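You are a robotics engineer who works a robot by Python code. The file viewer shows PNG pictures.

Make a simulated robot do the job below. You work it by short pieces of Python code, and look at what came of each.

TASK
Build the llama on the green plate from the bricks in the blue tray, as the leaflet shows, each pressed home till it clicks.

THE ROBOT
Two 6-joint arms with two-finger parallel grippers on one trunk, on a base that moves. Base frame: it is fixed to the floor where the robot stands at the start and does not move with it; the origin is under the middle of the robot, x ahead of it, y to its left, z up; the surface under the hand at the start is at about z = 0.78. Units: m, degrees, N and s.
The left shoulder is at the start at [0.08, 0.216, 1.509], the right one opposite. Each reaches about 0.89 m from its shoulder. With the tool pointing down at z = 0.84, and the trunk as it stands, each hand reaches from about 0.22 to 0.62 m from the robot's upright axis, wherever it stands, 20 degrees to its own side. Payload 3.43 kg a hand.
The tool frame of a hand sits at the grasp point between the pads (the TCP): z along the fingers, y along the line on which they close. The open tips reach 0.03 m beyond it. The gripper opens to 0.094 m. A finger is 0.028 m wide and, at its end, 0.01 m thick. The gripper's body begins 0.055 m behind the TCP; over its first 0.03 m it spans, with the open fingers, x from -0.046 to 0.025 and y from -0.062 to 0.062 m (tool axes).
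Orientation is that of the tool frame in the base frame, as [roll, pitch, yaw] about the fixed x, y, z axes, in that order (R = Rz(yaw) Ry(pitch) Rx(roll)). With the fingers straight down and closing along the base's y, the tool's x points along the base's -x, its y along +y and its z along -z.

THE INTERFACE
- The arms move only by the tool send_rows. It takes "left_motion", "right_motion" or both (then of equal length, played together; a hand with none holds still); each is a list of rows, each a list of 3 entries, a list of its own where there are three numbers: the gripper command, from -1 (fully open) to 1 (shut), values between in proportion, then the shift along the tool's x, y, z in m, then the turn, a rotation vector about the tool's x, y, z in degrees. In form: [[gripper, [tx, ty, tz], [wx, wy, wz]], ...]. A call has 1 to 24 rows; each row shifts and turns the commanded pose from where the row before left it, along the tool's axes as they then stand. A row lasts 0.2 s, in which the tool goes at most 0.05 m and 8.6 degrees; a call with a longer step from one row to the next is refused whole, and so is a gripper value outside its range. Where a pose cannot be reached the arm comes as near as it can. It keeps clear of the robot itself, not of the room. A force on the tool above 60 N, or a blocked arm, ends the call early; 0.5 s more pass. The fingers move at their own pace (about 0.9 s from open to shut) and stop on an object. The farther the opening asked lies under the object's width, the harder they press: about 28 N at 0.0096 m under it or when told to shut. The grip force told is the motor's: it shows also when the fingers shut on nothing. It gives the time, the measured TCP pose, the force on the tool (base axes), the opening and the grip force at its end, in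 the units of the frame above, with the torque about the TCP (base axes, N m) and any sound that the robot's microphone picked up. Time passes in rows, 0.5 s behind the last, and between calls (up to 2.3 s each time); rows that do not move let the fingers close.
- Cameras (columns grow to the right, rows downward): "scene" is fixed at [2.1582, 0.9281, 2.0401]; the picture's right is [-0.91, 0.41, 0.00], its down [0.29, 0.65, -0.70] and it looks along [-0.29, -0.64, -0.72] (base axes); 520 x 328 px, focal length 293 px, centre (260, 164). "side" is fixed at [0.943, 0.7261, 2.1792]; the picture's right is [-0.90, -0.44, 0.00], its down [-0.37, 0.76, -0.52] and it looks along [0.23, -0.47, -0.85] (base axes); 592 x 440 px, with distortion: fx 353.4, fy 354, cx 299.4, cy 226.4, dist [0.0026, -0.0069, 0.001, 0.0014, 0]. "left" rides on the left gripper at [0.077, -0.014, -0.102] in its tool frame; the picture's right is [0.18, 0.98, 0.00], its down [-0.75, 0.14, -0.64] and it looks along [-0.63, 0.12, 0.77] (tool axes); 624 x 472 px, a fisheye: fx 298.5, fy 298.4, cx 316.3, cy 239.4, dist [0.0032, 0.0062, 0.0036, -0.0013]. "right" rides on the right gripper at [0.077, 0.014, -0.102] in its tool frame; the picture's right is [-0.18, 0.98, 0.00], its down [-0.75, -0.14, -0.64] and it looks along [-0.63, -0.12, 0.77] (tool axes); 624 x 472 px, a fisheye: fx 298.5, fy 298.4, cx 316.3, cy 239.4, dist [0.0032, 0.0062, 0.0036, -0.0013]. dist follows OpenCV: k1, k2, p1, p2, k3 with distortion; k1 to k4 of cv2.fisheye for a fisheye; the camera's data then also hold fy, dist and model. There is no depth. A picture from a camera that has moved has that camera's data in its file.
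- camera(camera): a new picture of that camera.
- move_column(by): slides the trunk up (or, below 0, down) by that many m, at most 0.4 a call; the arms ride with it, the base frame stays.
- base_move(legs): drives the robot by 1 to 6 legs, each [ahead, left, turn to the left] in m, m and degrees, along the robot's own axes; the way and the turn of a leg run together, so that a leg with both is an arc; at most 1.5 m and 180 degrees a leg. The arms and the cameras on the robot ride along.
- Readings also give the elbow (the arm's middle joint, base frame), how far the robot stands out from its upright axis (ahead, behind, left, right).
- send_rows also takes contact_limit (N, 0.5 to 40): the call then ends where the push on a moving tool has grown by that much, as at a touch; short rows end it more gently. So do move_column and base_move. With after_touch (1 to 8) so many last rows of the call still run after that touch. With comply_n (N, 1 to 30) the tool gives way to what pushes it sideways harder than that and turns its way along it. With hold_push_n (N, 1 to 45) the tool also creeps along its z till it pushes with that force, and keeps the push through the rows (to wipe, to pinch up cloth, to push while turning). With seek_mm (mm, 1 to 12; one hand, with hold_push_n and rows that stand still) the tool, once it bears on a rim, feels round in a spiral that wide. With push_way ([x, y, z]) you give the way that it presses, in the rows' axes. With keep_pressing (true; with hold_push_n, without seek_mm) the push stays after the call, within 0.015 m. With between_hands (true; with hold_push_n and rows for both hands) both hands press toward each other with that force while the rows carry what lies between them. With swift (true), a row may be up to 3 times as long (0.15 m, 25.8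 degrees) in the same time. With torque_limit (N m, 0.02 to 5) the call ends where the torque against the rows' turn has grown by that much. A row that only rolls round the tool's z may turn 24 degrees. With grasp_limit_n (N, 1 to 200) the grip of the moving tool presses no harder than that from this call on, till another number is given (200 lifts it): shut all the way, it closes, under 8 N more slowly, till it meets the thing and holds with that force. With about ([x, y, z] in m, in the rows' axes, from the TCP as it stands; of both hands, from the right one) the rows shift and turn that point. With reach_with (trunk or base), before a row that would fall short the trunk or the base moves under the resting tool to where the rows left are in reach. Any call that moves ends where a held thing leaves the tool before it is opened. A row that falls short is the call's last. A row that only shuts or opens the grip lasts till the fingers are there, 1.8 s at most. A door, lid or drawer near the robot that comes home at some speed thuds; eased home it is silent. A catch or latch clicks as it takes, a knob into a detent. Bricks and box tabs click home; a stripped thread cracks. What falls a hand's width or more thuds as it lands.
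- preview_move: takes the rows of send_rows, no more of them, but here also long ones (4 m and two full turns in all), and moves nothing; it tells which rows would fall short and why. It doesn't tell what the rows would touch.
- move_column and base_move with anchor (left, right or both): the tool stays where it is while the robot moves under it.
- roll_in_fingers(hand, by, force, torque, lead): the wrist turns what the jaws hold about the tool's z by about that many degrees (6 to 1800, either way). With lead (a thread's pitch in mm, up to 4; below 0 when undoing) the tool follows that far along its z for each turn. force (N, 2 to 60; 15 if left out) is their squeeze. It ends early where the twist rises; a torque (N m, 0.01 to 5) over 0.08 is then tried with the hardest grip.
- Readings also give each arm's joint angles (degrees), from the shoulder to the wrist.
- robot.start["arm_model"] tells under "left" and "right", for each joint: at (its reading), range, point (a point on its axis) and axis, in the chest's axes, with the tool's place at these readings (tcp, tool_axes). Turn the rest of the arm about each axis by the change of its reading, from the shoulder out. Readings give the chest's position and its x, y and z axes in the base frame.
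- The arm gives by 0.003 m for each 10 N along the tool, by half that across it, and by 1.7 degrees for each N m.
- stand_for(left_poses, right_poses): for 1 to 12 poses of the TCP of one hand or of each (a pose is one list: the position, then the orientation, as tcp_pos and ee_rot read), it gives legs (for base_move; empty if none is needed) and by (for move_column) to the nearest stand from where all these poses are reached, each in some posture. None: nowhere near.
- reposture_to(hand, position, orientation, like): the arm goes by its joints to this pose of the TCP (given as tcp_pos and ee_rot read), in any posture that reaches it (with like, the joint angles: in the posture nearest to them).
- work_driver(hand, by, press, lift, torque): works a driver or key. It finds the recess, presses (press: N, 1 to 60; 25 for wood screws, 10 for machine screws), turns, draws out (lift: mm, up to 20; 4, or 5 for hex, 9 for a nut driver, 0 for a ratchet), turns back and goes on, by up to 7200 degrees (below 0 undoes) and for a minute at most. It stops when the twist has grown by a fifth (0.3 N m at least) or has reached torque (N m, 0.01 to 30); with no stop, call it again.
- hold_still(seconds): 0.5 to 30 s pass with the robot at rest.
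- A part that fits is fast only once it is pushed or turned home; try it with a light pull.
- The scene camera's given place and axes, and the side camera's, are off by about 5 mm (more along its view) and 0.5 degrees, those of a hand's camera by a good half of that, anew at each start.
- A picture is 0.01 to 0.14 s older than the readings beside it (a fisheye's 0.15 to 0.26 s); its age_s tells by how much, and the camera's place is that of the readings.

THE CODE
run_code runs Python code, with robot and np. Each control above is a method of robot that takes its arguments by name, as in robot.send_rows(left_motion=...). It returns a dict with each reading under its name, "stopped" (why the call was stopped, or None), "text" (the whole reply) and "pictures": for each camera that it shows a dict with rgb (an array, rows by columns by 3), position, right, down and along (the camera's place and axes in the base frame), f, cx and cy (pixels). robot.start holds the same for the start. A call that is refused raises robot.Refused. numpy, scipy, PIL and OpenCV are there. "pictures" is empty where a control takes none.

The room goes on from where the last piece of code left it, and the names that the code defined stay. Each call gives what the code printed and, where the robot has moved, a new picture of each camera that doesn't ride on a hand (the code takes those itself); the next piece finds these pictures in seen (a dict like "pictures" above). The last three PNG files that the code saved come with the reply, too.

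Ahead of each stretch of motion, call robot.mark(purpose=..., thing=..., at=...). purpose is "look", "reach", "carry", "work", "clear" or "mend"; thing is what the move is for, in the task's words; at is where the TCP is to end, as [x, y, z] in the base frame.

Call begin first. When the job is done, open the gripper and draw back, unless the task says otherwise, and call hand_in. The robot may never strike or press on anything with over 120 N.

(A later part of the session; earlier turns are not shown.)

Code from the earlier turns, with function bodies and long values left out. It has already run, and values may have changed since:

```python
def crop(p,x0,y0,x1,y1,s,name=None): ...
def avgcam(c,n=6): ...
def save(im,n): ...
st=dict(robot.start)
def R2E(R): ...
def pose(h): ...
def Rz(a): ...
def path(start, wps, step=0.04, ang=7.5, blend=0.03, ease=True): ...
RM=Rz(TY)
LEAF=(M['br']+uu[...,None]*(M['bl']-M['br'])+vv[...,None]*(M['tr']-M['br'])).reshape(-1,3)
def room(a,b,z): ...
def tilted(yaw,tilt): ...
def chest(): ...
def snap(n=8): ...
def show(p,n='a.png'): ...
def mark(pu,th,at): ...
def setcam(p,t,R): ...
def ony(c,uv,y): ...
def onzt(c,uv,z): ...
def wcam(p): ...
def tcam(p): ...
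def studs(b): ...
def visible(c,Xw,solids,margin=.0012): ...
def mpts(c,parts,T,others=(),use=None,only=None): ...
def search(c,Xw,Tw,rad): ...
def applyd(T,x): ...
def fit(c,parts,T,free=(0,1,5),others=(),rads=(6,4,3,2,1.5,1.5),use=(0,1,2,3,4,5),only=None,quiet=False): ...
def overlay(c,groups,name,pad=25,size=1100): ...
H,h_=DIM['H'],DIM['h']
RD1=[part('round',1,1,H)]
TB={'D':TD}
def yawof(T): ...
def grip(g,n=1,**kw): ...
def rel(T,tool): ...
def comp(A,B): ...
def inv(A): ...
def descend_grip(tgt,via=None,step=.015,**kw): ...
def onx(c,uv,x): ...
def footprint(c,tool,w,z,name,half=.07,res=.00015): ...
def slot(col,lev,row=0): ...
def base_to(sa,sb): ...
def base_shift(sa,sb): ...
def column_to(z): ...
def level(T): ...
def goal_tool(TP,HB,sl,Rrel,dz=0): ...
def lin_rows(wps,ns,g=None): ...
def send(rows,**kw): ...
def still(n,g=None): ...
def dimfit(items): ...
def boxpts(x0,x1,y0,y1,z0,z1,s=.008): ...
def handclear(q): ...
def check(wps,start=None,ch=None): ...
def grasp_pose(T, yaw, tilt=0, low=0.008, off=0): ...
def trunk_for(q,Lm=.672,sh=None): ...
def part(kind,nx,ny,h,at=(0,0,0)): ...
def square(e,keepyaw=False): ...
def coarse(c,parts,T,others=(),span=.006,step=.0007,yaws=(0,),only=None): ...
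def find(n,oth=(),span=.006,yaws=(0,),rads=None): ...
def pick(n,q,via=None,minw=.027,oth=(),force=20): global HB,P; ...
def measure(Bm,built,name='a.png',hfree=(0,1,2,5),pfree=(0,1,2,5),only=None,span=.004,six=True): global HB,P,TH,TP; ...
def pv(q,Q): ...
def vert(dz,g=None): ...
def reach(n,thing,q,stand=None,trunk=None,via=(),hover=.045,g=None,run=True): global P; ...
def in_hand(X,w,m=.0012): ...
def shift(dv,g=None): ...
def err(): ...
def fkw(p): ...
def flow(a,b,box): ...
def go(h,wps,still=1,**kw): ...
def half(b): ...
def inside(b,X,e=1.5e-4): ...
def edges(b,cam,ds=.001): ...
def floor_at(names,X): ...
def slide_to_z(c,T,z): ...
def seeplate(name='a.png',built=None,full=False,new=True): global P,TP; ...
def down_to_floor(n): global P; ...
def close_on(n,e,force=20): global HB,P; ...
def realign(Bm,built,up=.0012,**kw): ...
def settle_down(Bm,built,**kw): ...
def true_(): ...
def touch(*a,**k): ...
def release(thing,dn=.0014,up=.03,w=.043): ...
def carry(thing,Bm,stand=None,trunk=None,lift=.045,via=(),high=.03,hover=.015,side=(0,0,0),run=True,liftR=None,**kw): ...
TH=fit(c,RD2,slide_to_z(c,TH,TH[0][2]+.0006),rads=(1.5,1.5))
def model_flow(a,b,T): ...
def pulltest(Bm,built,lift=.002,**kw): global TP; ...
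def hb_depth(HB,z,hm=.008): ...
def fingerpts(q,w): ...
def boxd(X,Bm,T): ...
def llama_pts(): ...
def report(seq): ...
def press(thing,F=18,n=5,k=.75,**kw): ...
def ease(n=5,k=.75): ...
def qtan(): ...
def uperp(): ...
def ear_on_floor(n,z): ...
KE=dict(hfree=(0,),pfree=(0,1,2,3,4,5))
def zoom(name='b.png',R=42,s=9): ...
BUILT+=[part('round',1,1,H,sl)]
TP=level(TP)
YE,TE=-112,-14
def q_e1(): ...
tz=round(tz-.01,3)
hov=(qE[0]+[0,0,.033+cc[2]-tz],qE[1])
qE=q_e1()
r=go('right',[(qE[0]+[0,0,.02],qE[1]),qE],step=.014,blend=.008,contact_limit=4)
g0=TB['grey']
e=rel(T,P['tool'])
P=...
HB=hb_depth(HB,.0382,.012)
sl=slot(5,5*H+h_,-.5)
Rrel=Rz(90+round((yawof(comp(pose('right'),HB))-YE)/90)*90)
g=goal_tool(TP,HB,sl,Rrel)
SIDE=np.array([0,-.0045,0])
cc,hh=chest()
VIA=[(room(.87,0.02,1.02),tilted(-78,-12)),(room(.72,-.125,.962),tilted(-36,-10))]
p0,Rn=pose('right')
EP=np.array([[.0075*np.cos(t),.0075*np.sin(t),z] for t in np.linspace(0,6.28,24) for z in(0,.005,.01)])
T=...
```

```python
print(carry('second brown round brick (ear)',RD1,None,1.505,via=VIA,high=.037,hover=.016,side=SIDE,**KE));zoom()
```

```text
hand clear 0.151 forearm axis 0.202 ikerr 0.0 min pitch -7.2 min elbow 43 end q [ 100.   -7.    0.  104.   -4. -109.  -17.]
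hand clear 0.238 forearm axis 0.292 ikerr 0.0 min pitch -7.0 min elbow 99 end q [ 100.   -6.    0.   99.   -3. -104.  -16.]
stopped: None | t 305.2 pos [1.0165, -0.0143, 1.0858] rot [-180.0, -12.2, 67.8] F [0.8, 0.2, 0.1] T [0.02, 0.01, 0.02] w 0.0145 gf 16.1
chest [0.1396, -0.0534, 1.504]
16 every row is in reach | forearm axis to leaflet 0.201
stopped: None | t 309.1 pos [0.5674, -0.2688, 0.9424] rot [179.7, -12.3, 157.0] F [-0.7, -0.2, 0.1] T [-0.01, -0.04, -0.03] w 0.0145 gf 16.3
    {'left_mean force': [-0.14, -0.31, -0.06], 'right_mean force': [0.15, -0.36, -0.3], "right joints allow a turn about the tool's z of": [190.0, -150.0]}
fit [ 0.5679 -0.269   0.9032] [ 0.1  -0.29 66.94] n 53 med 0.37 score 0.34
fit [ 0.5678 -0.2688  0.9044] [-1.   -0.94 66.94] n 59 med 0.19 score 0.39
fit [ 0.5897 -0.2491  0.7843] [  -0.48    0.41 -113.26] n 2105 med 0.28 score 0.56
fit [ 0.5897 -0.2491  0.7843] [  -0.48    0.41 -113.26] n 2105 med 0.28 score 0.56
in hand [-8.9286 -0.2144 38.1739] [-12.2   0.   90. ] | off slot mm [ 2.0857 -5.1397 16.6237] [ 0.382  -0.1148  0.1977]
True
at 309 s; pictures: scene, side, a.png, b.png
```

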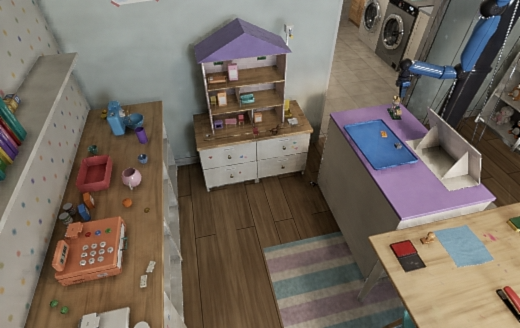

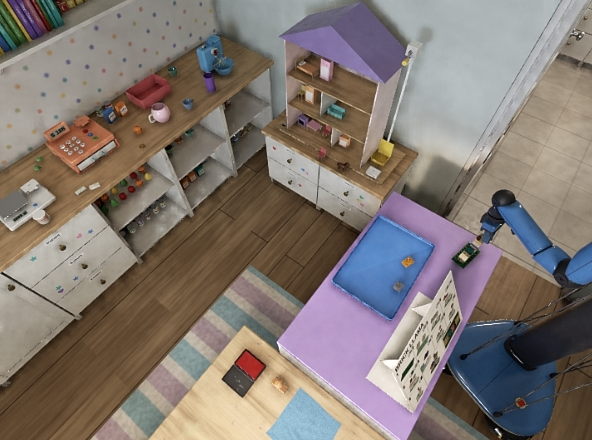

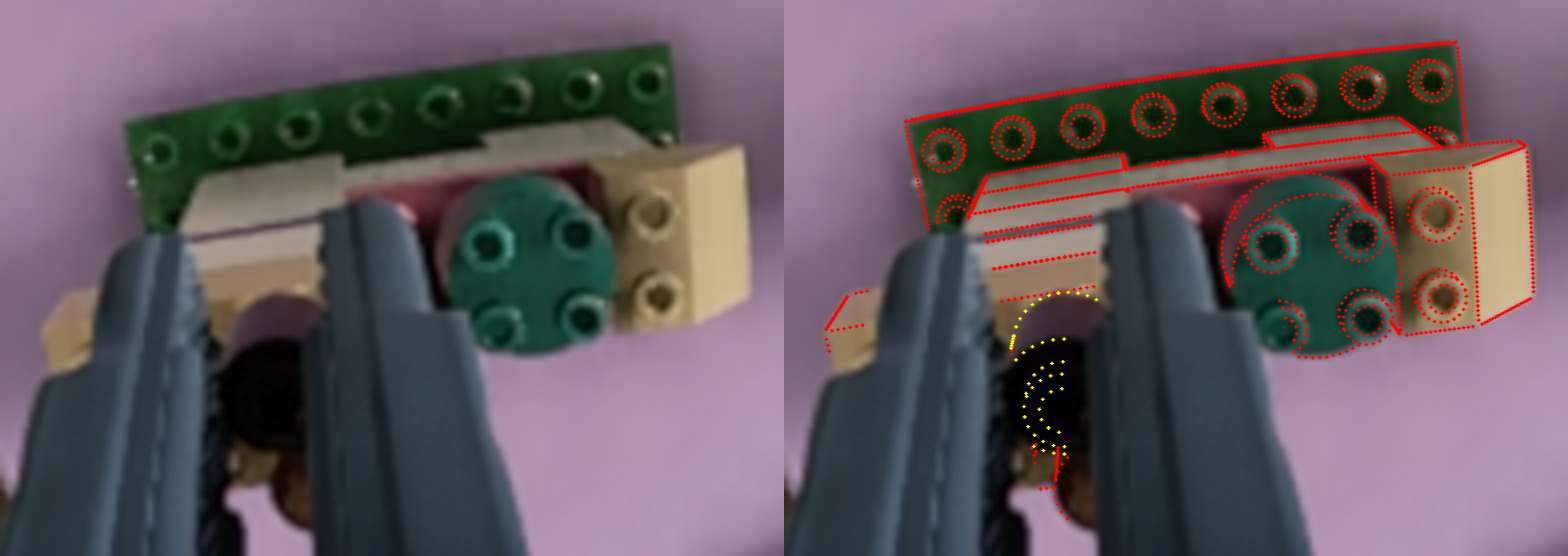

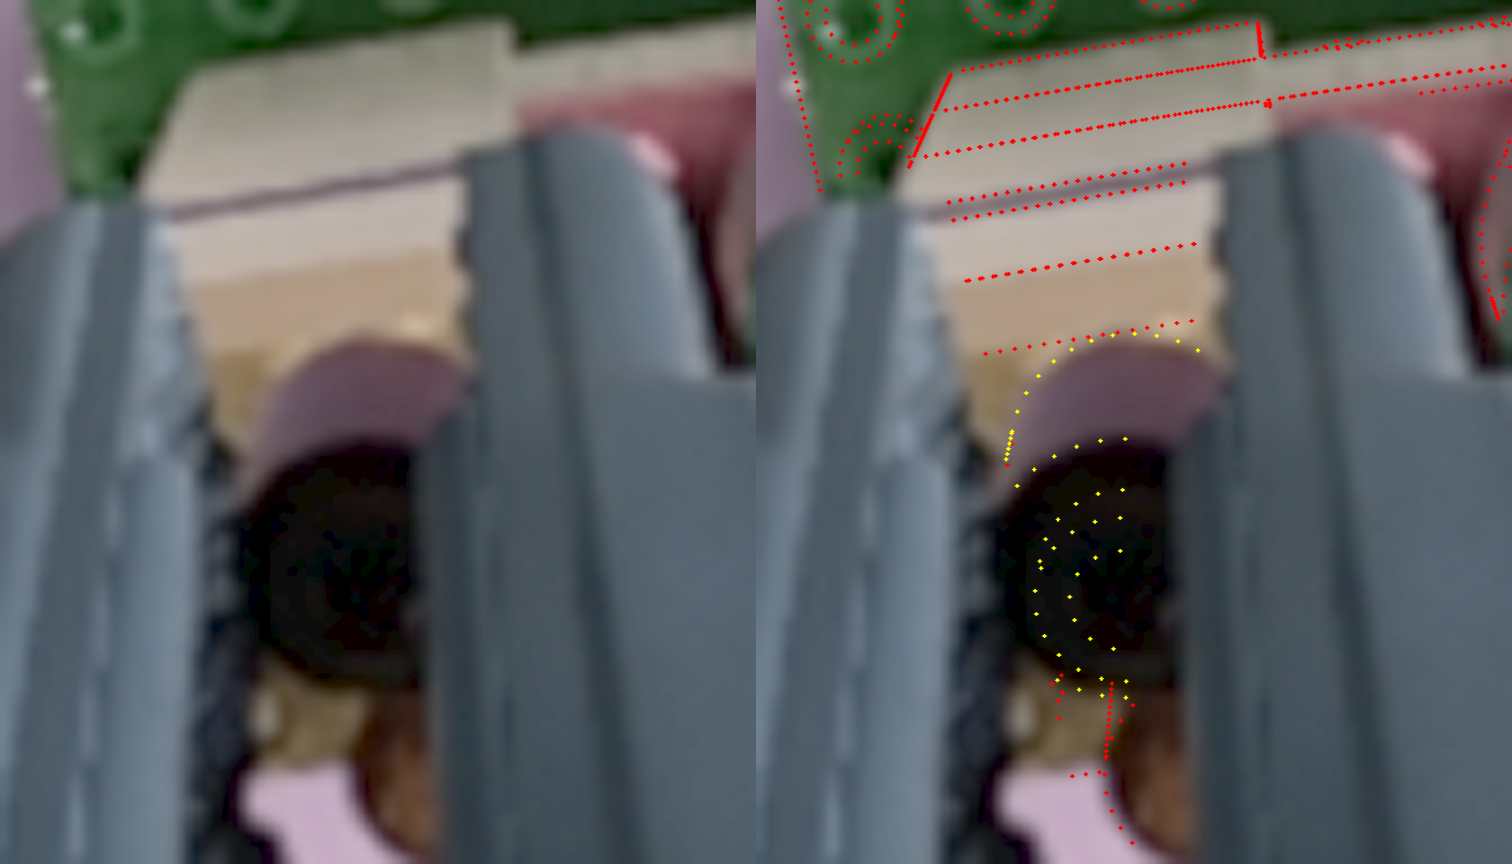

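```python
print(touch(RD1,BUILT,pre=[(0.0002,-.001,.0118)],**KE));zoom()
```

```text
stopped: stopped in row 6 (right hand): the force on the tool changed by as much as was asked; the commanded pose now lies on the row's line, as far along as the tool got | t 311.0 pos [0.5724, -0.2665, 0.9292] rot [179.7, -12.4, 157.0] F [0.0, 0.6, 0.2] T [0.0, 0.01, 0.01] w 0.0145 gf 16.2
    {"right joints allow a turn about the tool's z of": [180.0, -150.0], 'stopped in row 6 (right hand)': "the force on the tool changed by as much as was asked; the commanded pose now lies on the row's line, as far along as the tool got"}
fit [ 0.5725 -0.2667  0.89  ] [ 0.2  -0.29 66.94] n 52 med 0.33 score 0.31
fit [ 0.5896 -0.2472  0.7841] [  -0.42    0.36 -113.27] n 2145 med 0.24 score 0.60
in hand [-8.612  -0.3523 38.2428] [-12.2   0.   90. ] | off slot mm [ 0.0383 -0.7462  3.5982] [ 0.2235 -0.0695  0.206 ]
True
at 311 s; pictures: scene, side, a.png, b.png
```

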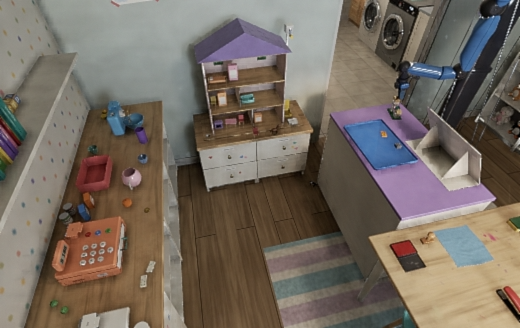

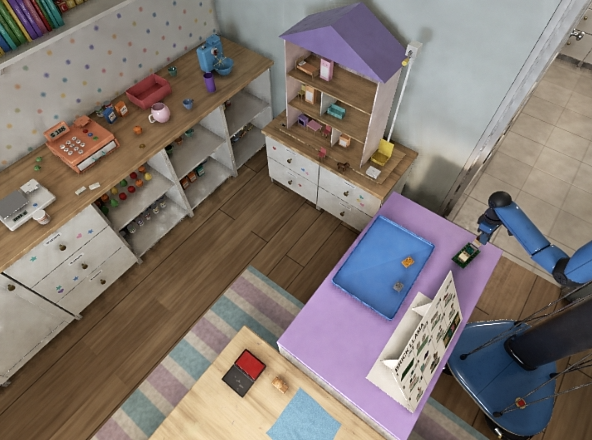

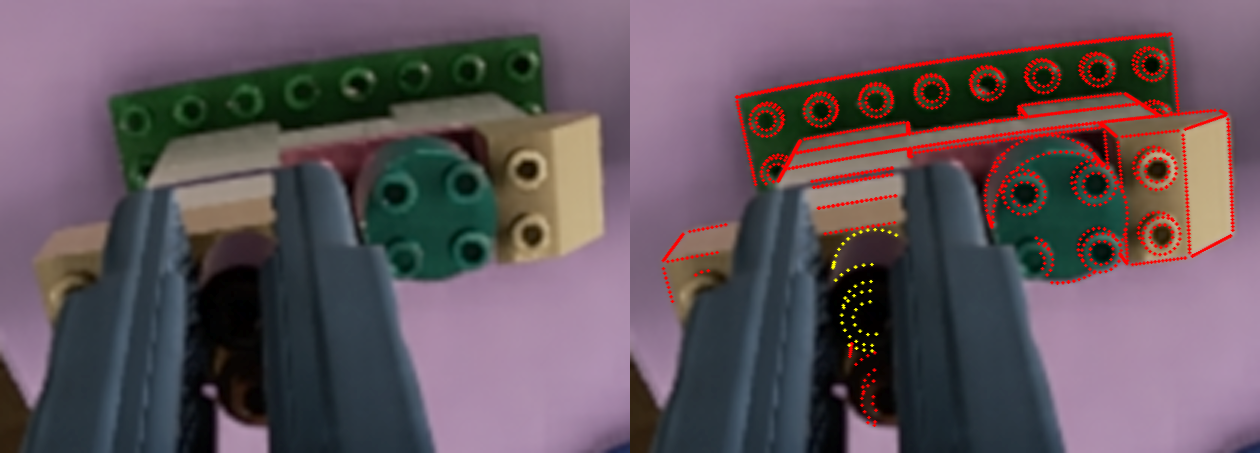

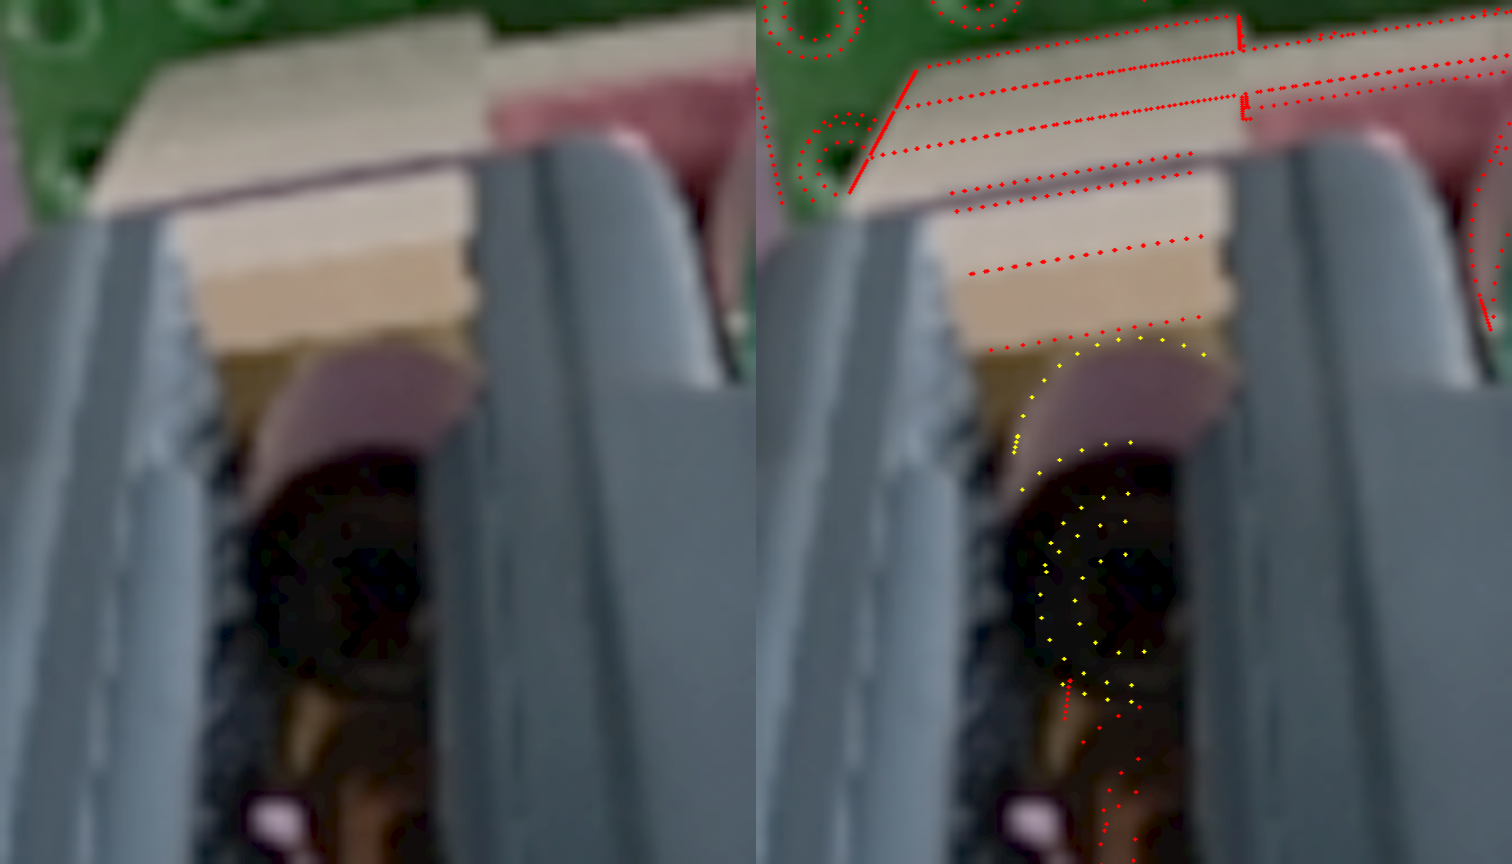

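```python
send([shift(np.array([0,0,.0014])+TP[1]@[0,.0008,0])]+still(3))
measure(RD1,BUILT,span=.002,six=False,**KE)
e=rel(TH,TP)[0]-sl-[.0001,.0001,0];e[2]=0
if np.linalg.norm(e)<.0009:
    send([shift(np.array([0,0,-.0012])-TP[1]@e)]+[vert(-.0013)]*5,contact_limit=3.5)
    measure(RD1,BUILT,span=.002,six=False,**KE)
zoom()
```

```text
stopped: None | t 311.9 pos [0.574, -0.2676, 0.9303] rot [179.7, -12.4, 157.0] F [-0.5, -0.6, -1.0] T [-0.01, 0.01, 0.01] w 0.0145 gf 16.3
    {'left_mean force': [0.1, 0.3, 0.37], 'right_mean force': [0.24, -0.17, -0.78], "right joints allow a turn about the tool's z of": [180.0, -150.0]}
fit [ 0.5742 -0.2678  0.8911] [ 0.2  -0.29 66.94] n 53 med 0.25 score 0.35
fit [ 0.5903 -0.2487  0.7849] [  -0.77   -0.16 -113.26] n 2153 med 0.25 score 0.58
in hand [-8.6358 -0.342  38.2376] [-12.2   0.   90. ] | off slot mm [ 0.194  -0.7333  3.6724] [0.5741 0.4495 0.2027]
stopped: stopped in row 3 (right hand): the force on the tool changed by as much as was asked; the commanded pose now lies on the row's line, as far along as the tool got | t 313.0 pos [0.5762, -0.2661, 0.9287] rot [179.7, -12.4, 157.0] F [-0.3, 0.3, 0.9] T [0.01, 0.0, 0.01] w 0.0145 gf 16.2
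    {"right joints allow a turn about the tool's z of": [180.0, -150.0], 'stopped in row 3 (right hand)': "the force on the tool changed by as much as was asked; the commanded pose now lies on the row's line, as far along as the tool got"}
fit [ 0.5763 -0.2663  0.8895] [ 0.2  -0.29 66.94] n 52 med 0.33 score 0.30
fit [ 0.5934 -0.2467  0.7836] [  -0.41    0.38 -113.18] n 2142 med 0.24 score 0.59
in hand [-8.5993 -0.3579 38.2455] [-12.2   0.   90. ] | off slot mm [ 0.0046 -0.7336  3.6454] [ 0.2113 -0.086   0.1195]
at 313 s; pictures: scene, side, a.png, b.png
```

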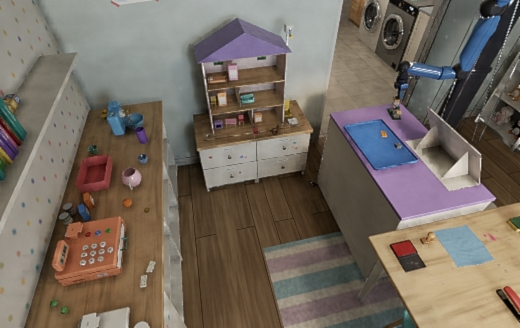

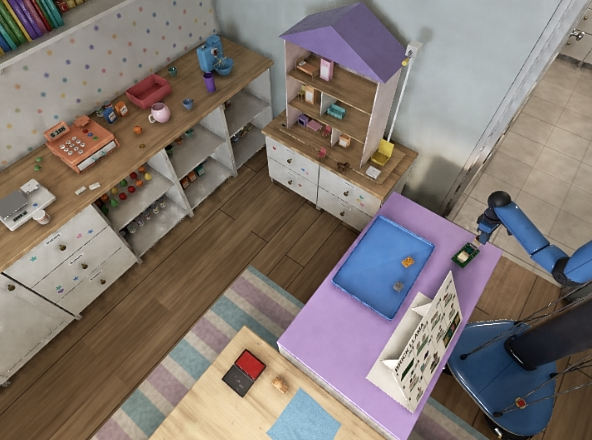

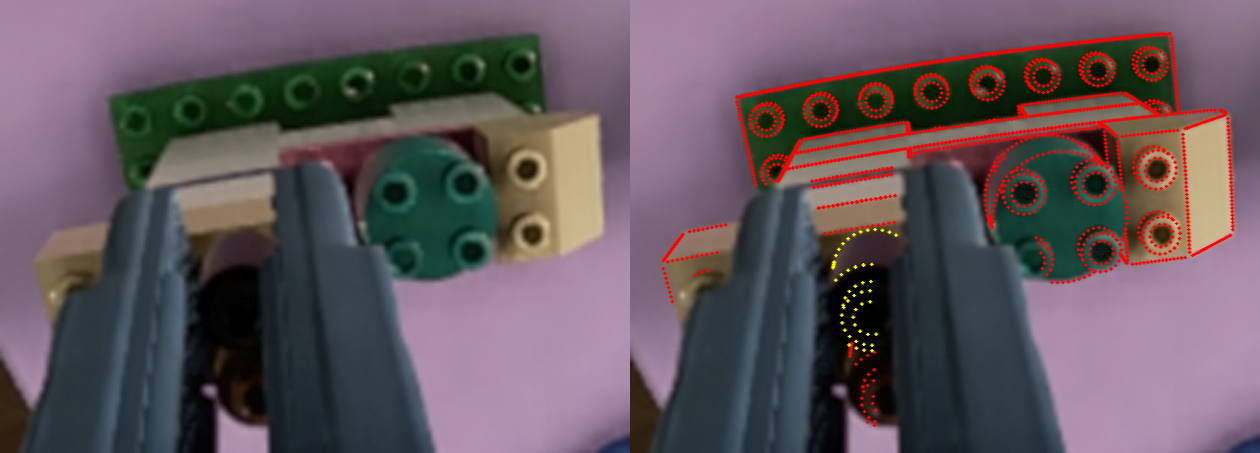

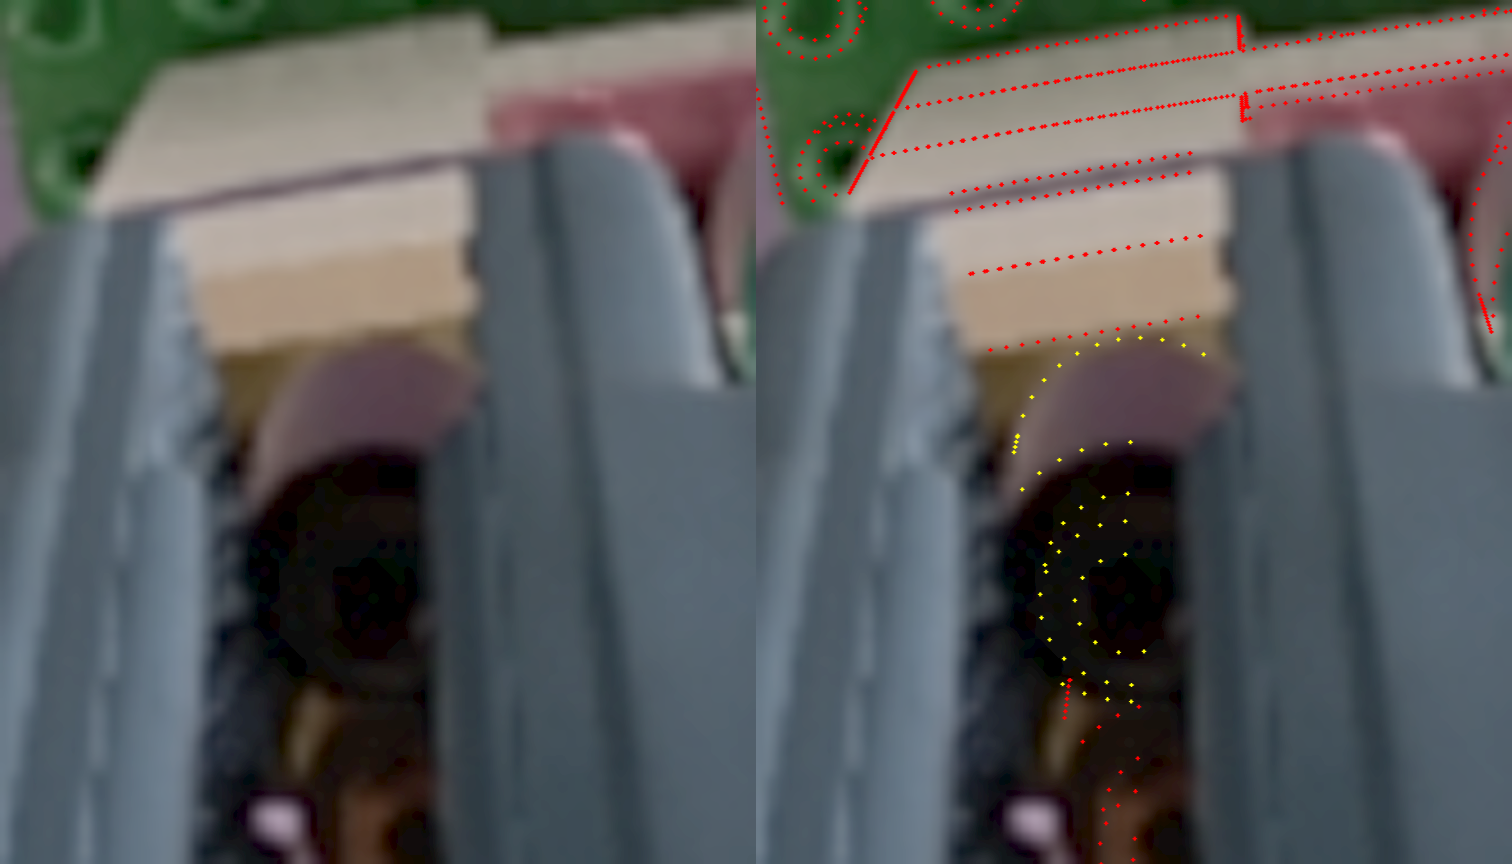

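```python
print(boxd(fingerpts(P['tool'],.0142),BUILT[-1:],TP),boxd(fingerpts(P['tool'],.0142),BUILT[-2:-1],TP))
r=press('second brown round brick (ear)',10,5);print(r.get('heard'));measure(RD1,BUILT,span=.002,six=False,**KE);zoom()
print(boxd(fingerpts(P['tool'],.0142),BUILT[-1:],TP),boxd(fingerpts(P['tool'],.0142),BUILT[-2:-1],TP))
```

```text
0.0024444333161995086 0.005283730000628008
stopped: None | t 314.4 pos [0.5762, -0.2682, 0.9261] rot [179.8, -12.2, 157.0] F [2.3, -0.5, 9.9] T [-0.01, -0.02, -0.04] w 0.0141 gf 27.9
    {'left_mean force': [0.04, 0.14, -0.1], 'right_mean force': [0.79, -0.31, 5.75], "right joints allow a turn about the tool's z of": [180.0, -150.0], 'heard': 'click'}
click
fit [ 0.5765 -0.2685  0.8869] [ 0.   -0.2  66.96] n 48 med 0.26 score 0.39
fit [ 0.5936 -0.2491  0.7837] [  -0.36    0.16 -113.15] n 2120 med 0.26 score 0.56
in hand [-8.6675 -0.3282 38.2309] [-12.2   0.   90. ] | off slot mm [ 0.2629 -0.726   0.8138] [0.3565 0.0392 0.1095]
0.0023578575411284455 0.0025490543828467567
at 314 s; pictures: scene, side, a.png, b.png
```

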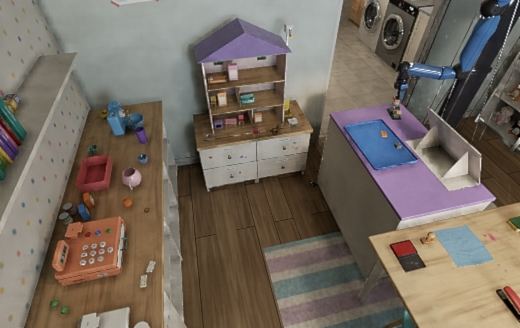

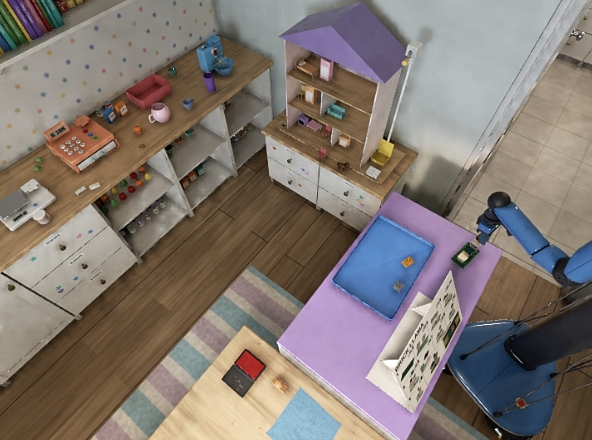

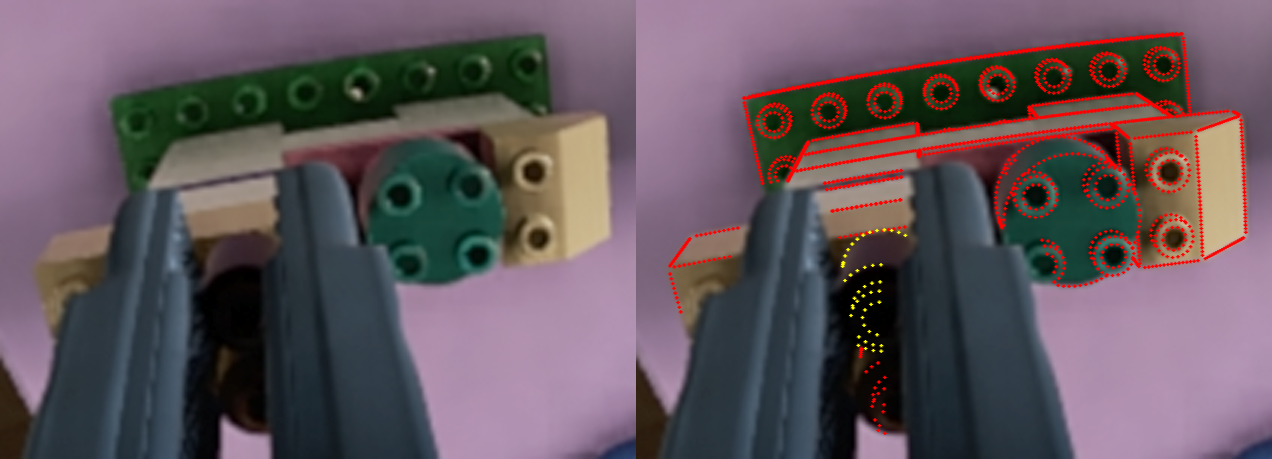

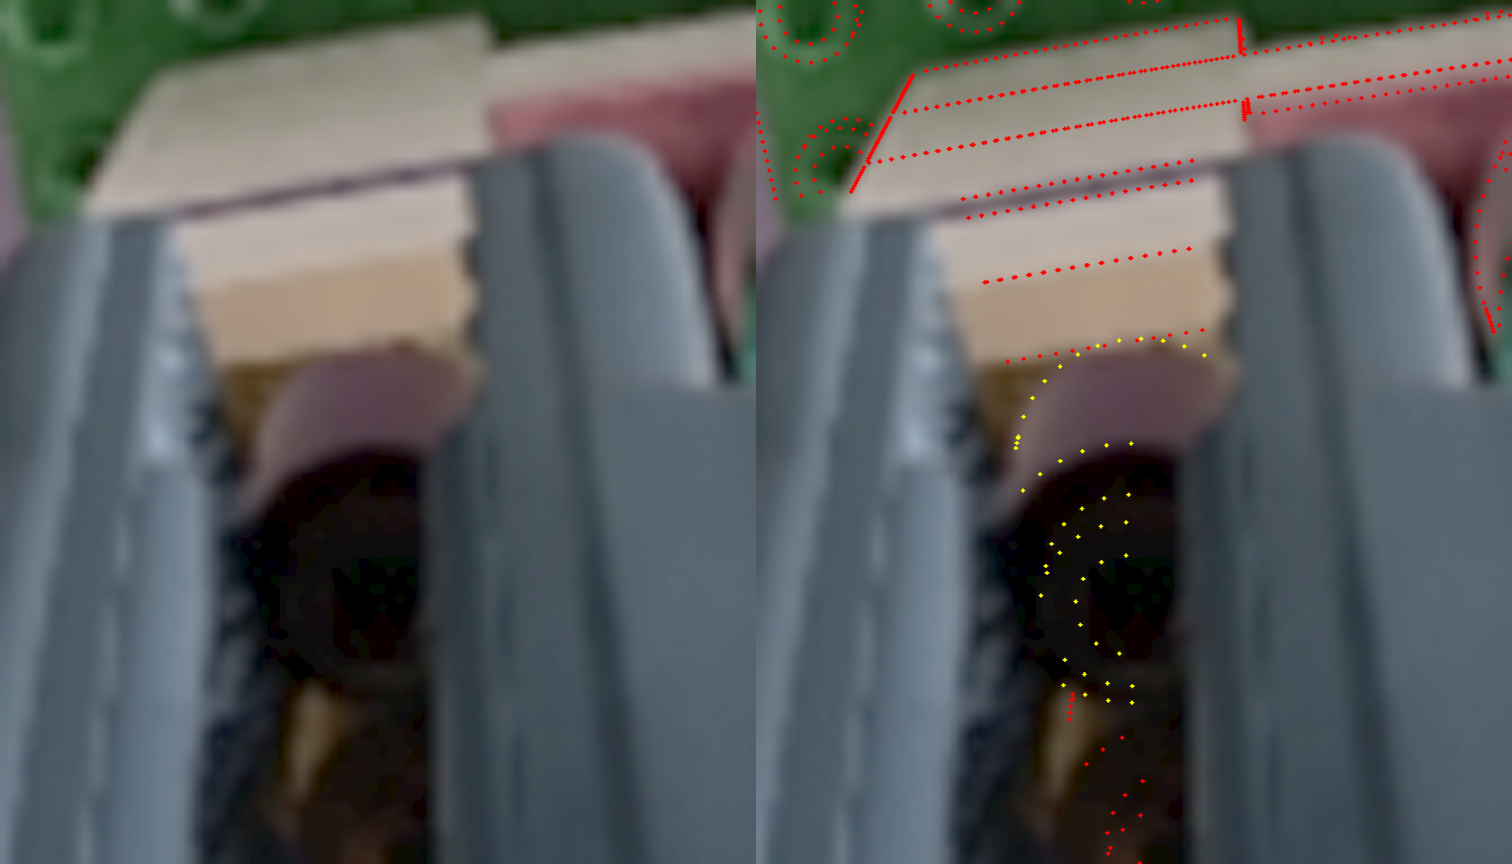

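```python
if pulltest(RD1,BUILT,lift=.0022,**KE):
    r=release('second brown round brick (ear)',dn=.002,up=.03,w=.032);print(r.get('heard'));BUILT+=[part('round',1,1,H,sl)]
    P=snap();Pend=P;show(P,'c.png')
    p,R=pose('right');qF=(p+room(.02,0,.06),tilted(-23,0));mark('clear','the finished llama',qF[0])
    if go('right',[qF],preview=True):
        r=go('right',[qF],step=.03,g=-1);print(r.get('heard'))
    TP=level(TP);seeplate('b.png',full=True)
```

```text
stopped: None | t 315.4 pos [0.576, -0.268, 0.9262] rot [179.8, -12.4, 157.0] F [0.1, -0.1, 0.9] T [0.0, 0.0, -0.02] w 0.0141 gf 28.2
    {'left_mean force': [0.04, 0.17, 0.02], 'right_mean force': [0.57, -0.16, 3.01], "right joints allow a turn about the tool's z of": [180.0, -150.0]}
stopped: None | t 316.0 pos [0.5754, -0.2675, 0.9275] rot [179.7, -12.6, 157.0] F [0.2, 0.2, -1.1] T [-0.02, 0.0, -0.02] w 0.0141 gf 28.3
    {'left_mean force': [0.01, 0.39, -0.04], 'right_mean force': [-0.04, 0.22, -0.82], "right joints allow a turn about the tool's z of": [180.0, -150.0]}
fit [ 0.5754 -0.2677  0.8883] [ 0.4  -0.29 66.93] n 48 med 0.25 score 0.40
fit [ 0.5921 -0.248   0.785 ] [  -0.62    0.29 -113.16] n 2121 med 0.26 score 0.57
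in hand [-8.6542 -0.334  38.2338] [-12.2   0.   90. ] | off slot mm [ 0.1419 -0.667   0.9198] [0.2147 0.0053 0.0916]
pull: brick moved 0.11 mm on the model, hand rose 1.7 mm, Fz -0.8 flow [-0.0306  0.0336]
stopped: None | t 317.9 pos [0.5757, -0.2672, 0.9566] rot [179.7, -12.5, 157.0] F [-0.5, 0.4, 0.4] T [0.02, -0.01, 0.02] w 0.0326 gf 0.0
    {"right joints allow a turn about the tool's z of": [180.0, -150.0]}
None
4 every row is in reach | forearm axis to leaflet 0.299
stopped: None | t 319.5 pos [0.5953, -0.2697, 1.0173] rot [-179.9, -0.4, 156.8] F [-0.1, -0.3, -0.5] T [0.0, -0.01, 0.0] w 0.0933 gf 0.1
    {'left_mean force': [-0.15, 0.21, -0.14], 'right_mean force': [-0.09, 0.17, 0.27], "right joints allow a turn about the tool's z of": [180.0, -150.0]}
None
fit [ 0.5926 -0.2477  0.7861] [   0.      0.   -113.18] n 3412 med 0.33 score 0.50
fit [ 0.5926 -0.2473  0.7848] [  -0.53    0.45 -113.27] n 3400 med 0.27 score 0.56
at 320 s; pictures: scene, side, a.png, c.png, b.png
```

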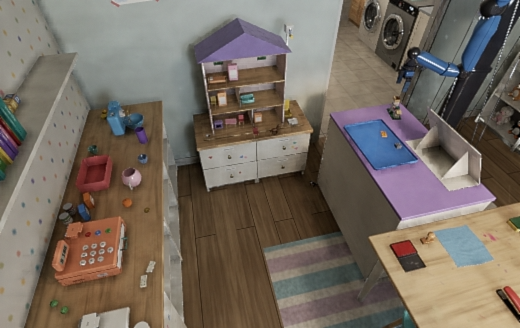

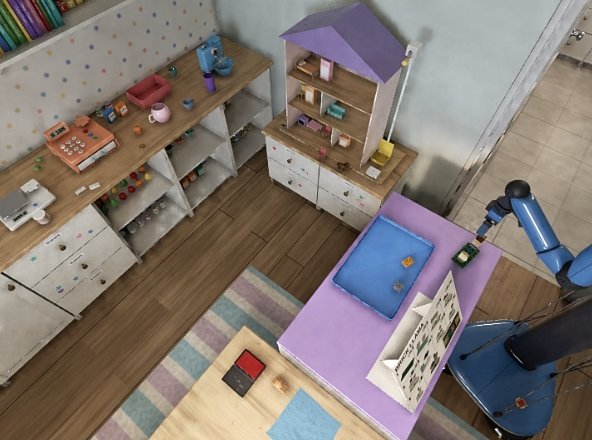

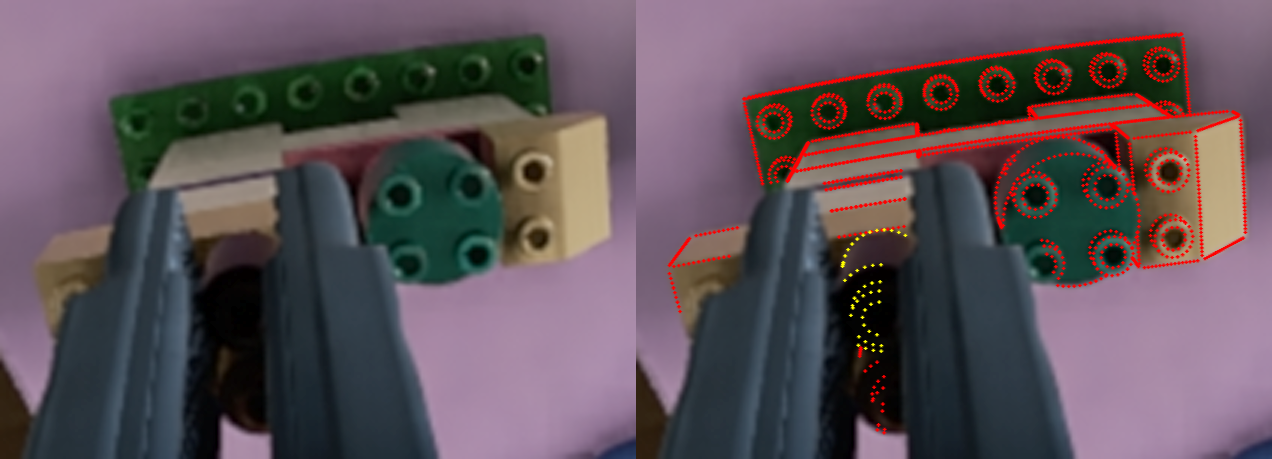

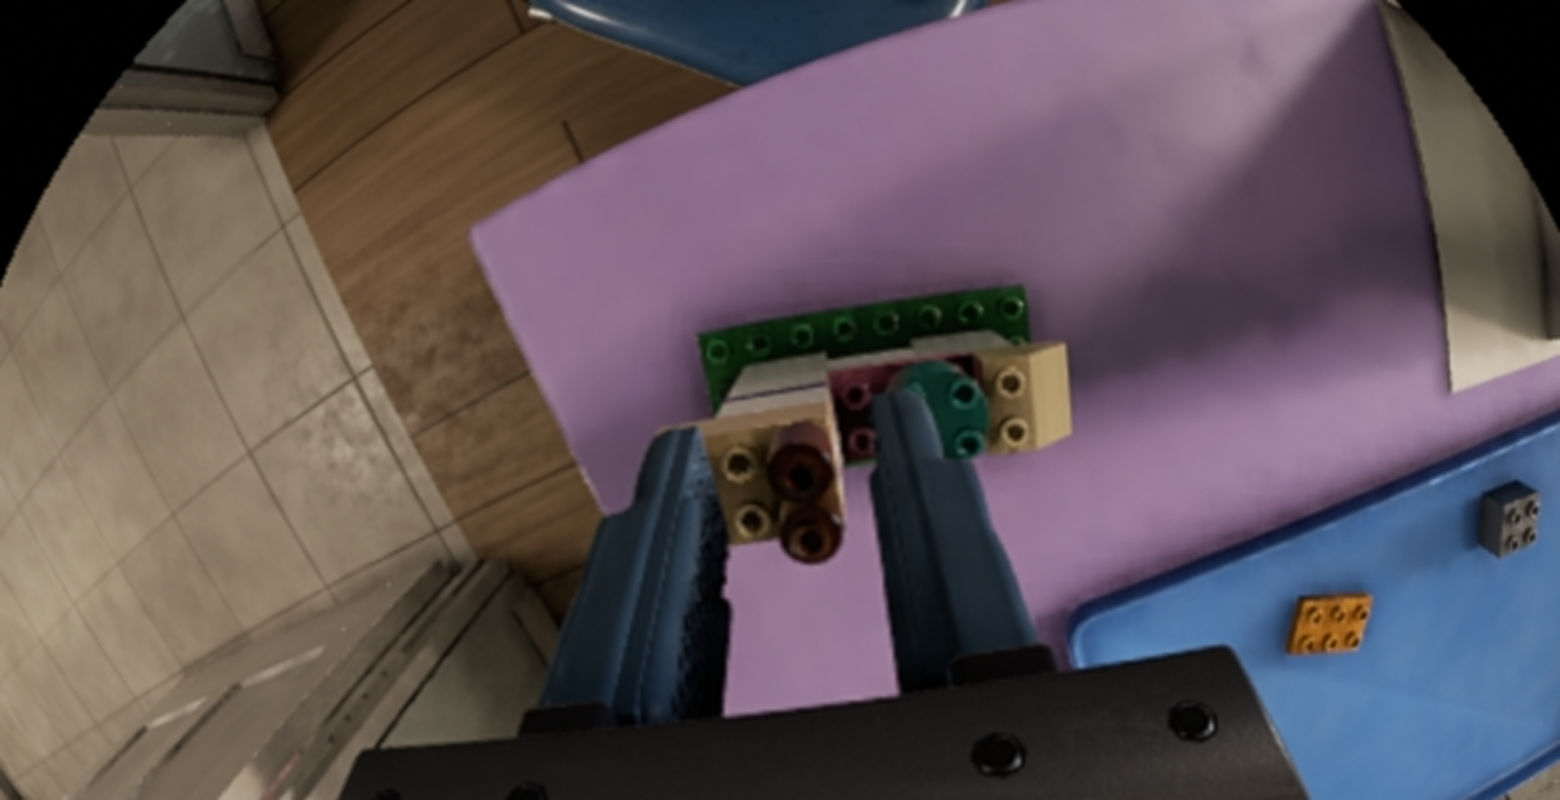

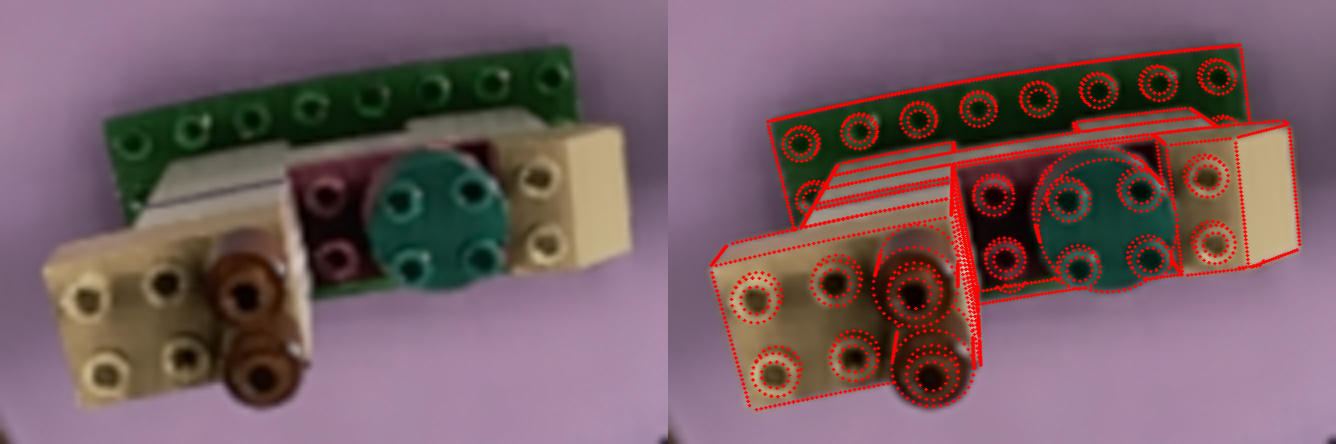

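```python
c=wcam(P);T6=fit(c,BUILT,(np.r_[TP[0][:2],.786],TP[1]),free=range(6),rads=(2,1.5,1.5))
for i,b in enumerate(BUILT[4:],4):
    T=fit(c,BUILT,T6,free=(2,),rads=(1.5,1.5),only=[b],quiet=True);print(b['kind'],b['nx'],b['at'],'height off %.2f mm'%((T[0]-T6[0])[2]*1000))
s1=avgcam('side',8);s0=robot.start['pictures']['side']
save(np.hstack([crop(s0,270,170,520,430,3),crop(s1,270,170,520,430,3)]),'a.png')
s1=avgcam('scene',8);s0=robot.start['pictures']['scene']
save(np.hstack([crop(s0,320,80,500,230,4),crop(s1,320,80,500,230,4)]),'b.png')
```

```text
fit [ 0.5926 -0.2473  0.7848] [  -0.53    0.45 -113.27] n 3400 med 0.27 score 0.56
slope 2 [-0.048   0.      0.0384] height off -0.07 mm
box 3 [-0.008   0.      0.0384] height off -0.03 mm
round 2 [-0.016   0.      0.0448] height off -0.37 mm
box 2 [0.032  0.     0.0384] height off -0.98 mm
box 2 [0.032  0.     0.0576] height off 0.50 mm
box 2 [0.032 0.    0.064] height off 1.75 mm
box 3 [0.04   0.     0.0832] height off -0.17 mm
round 1 [0.024  0.008  0.1024] height off 0.21 mm
round 1 [ 0.024  -0.008   0.1024] height off 0.06 mm
at 320 s; pictures: a.png, b.png
```

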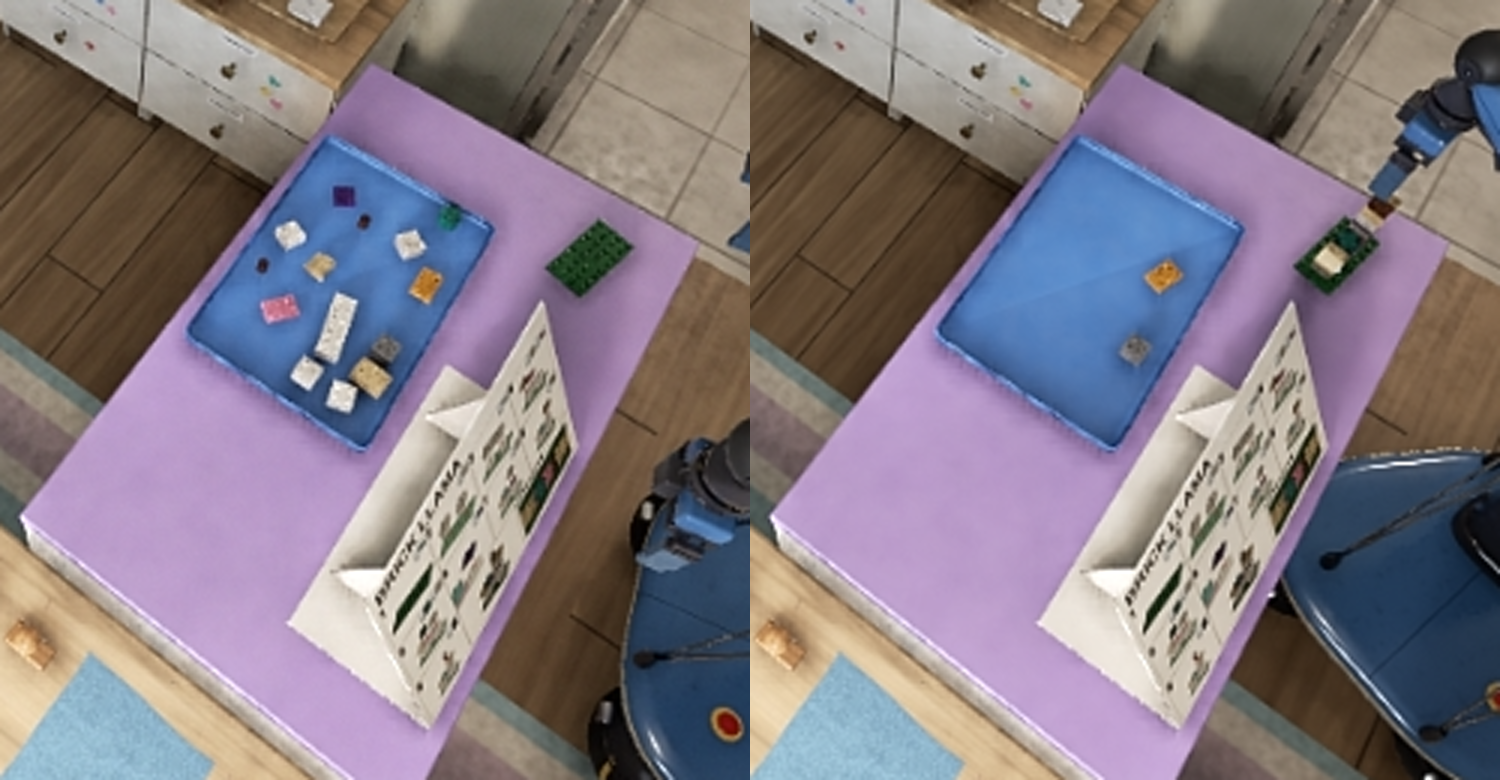

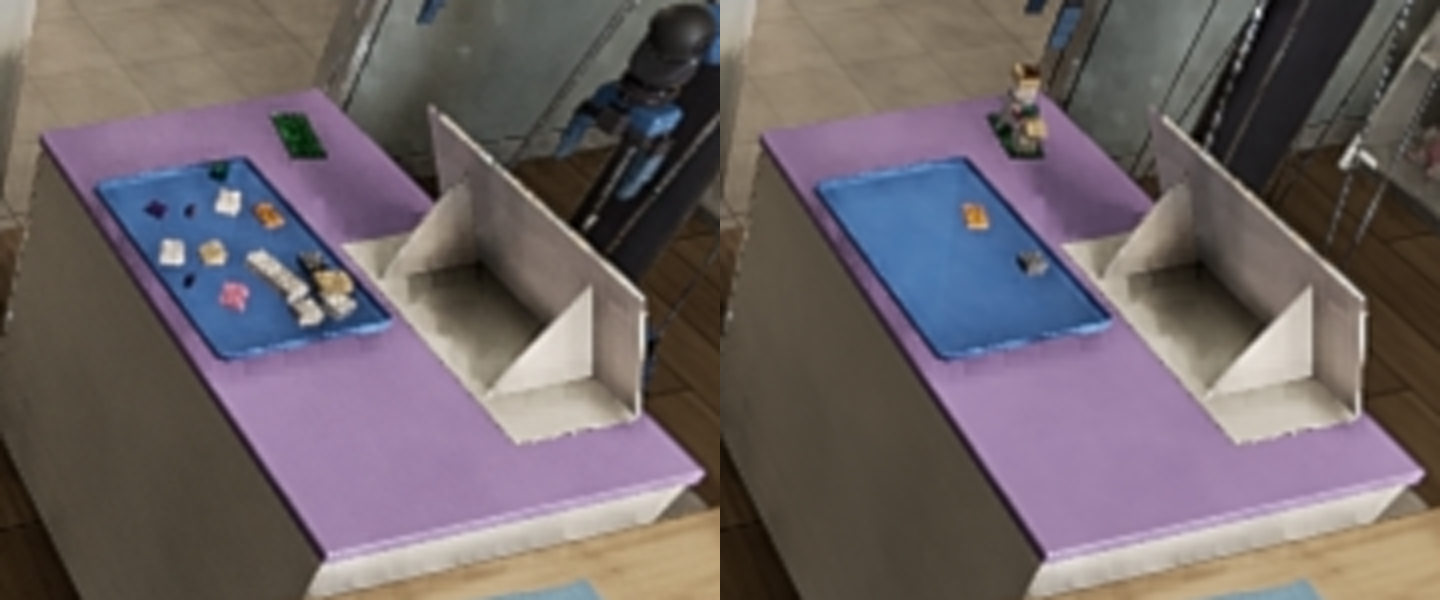

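Request:
hand_in()

```text
Handed in.
```

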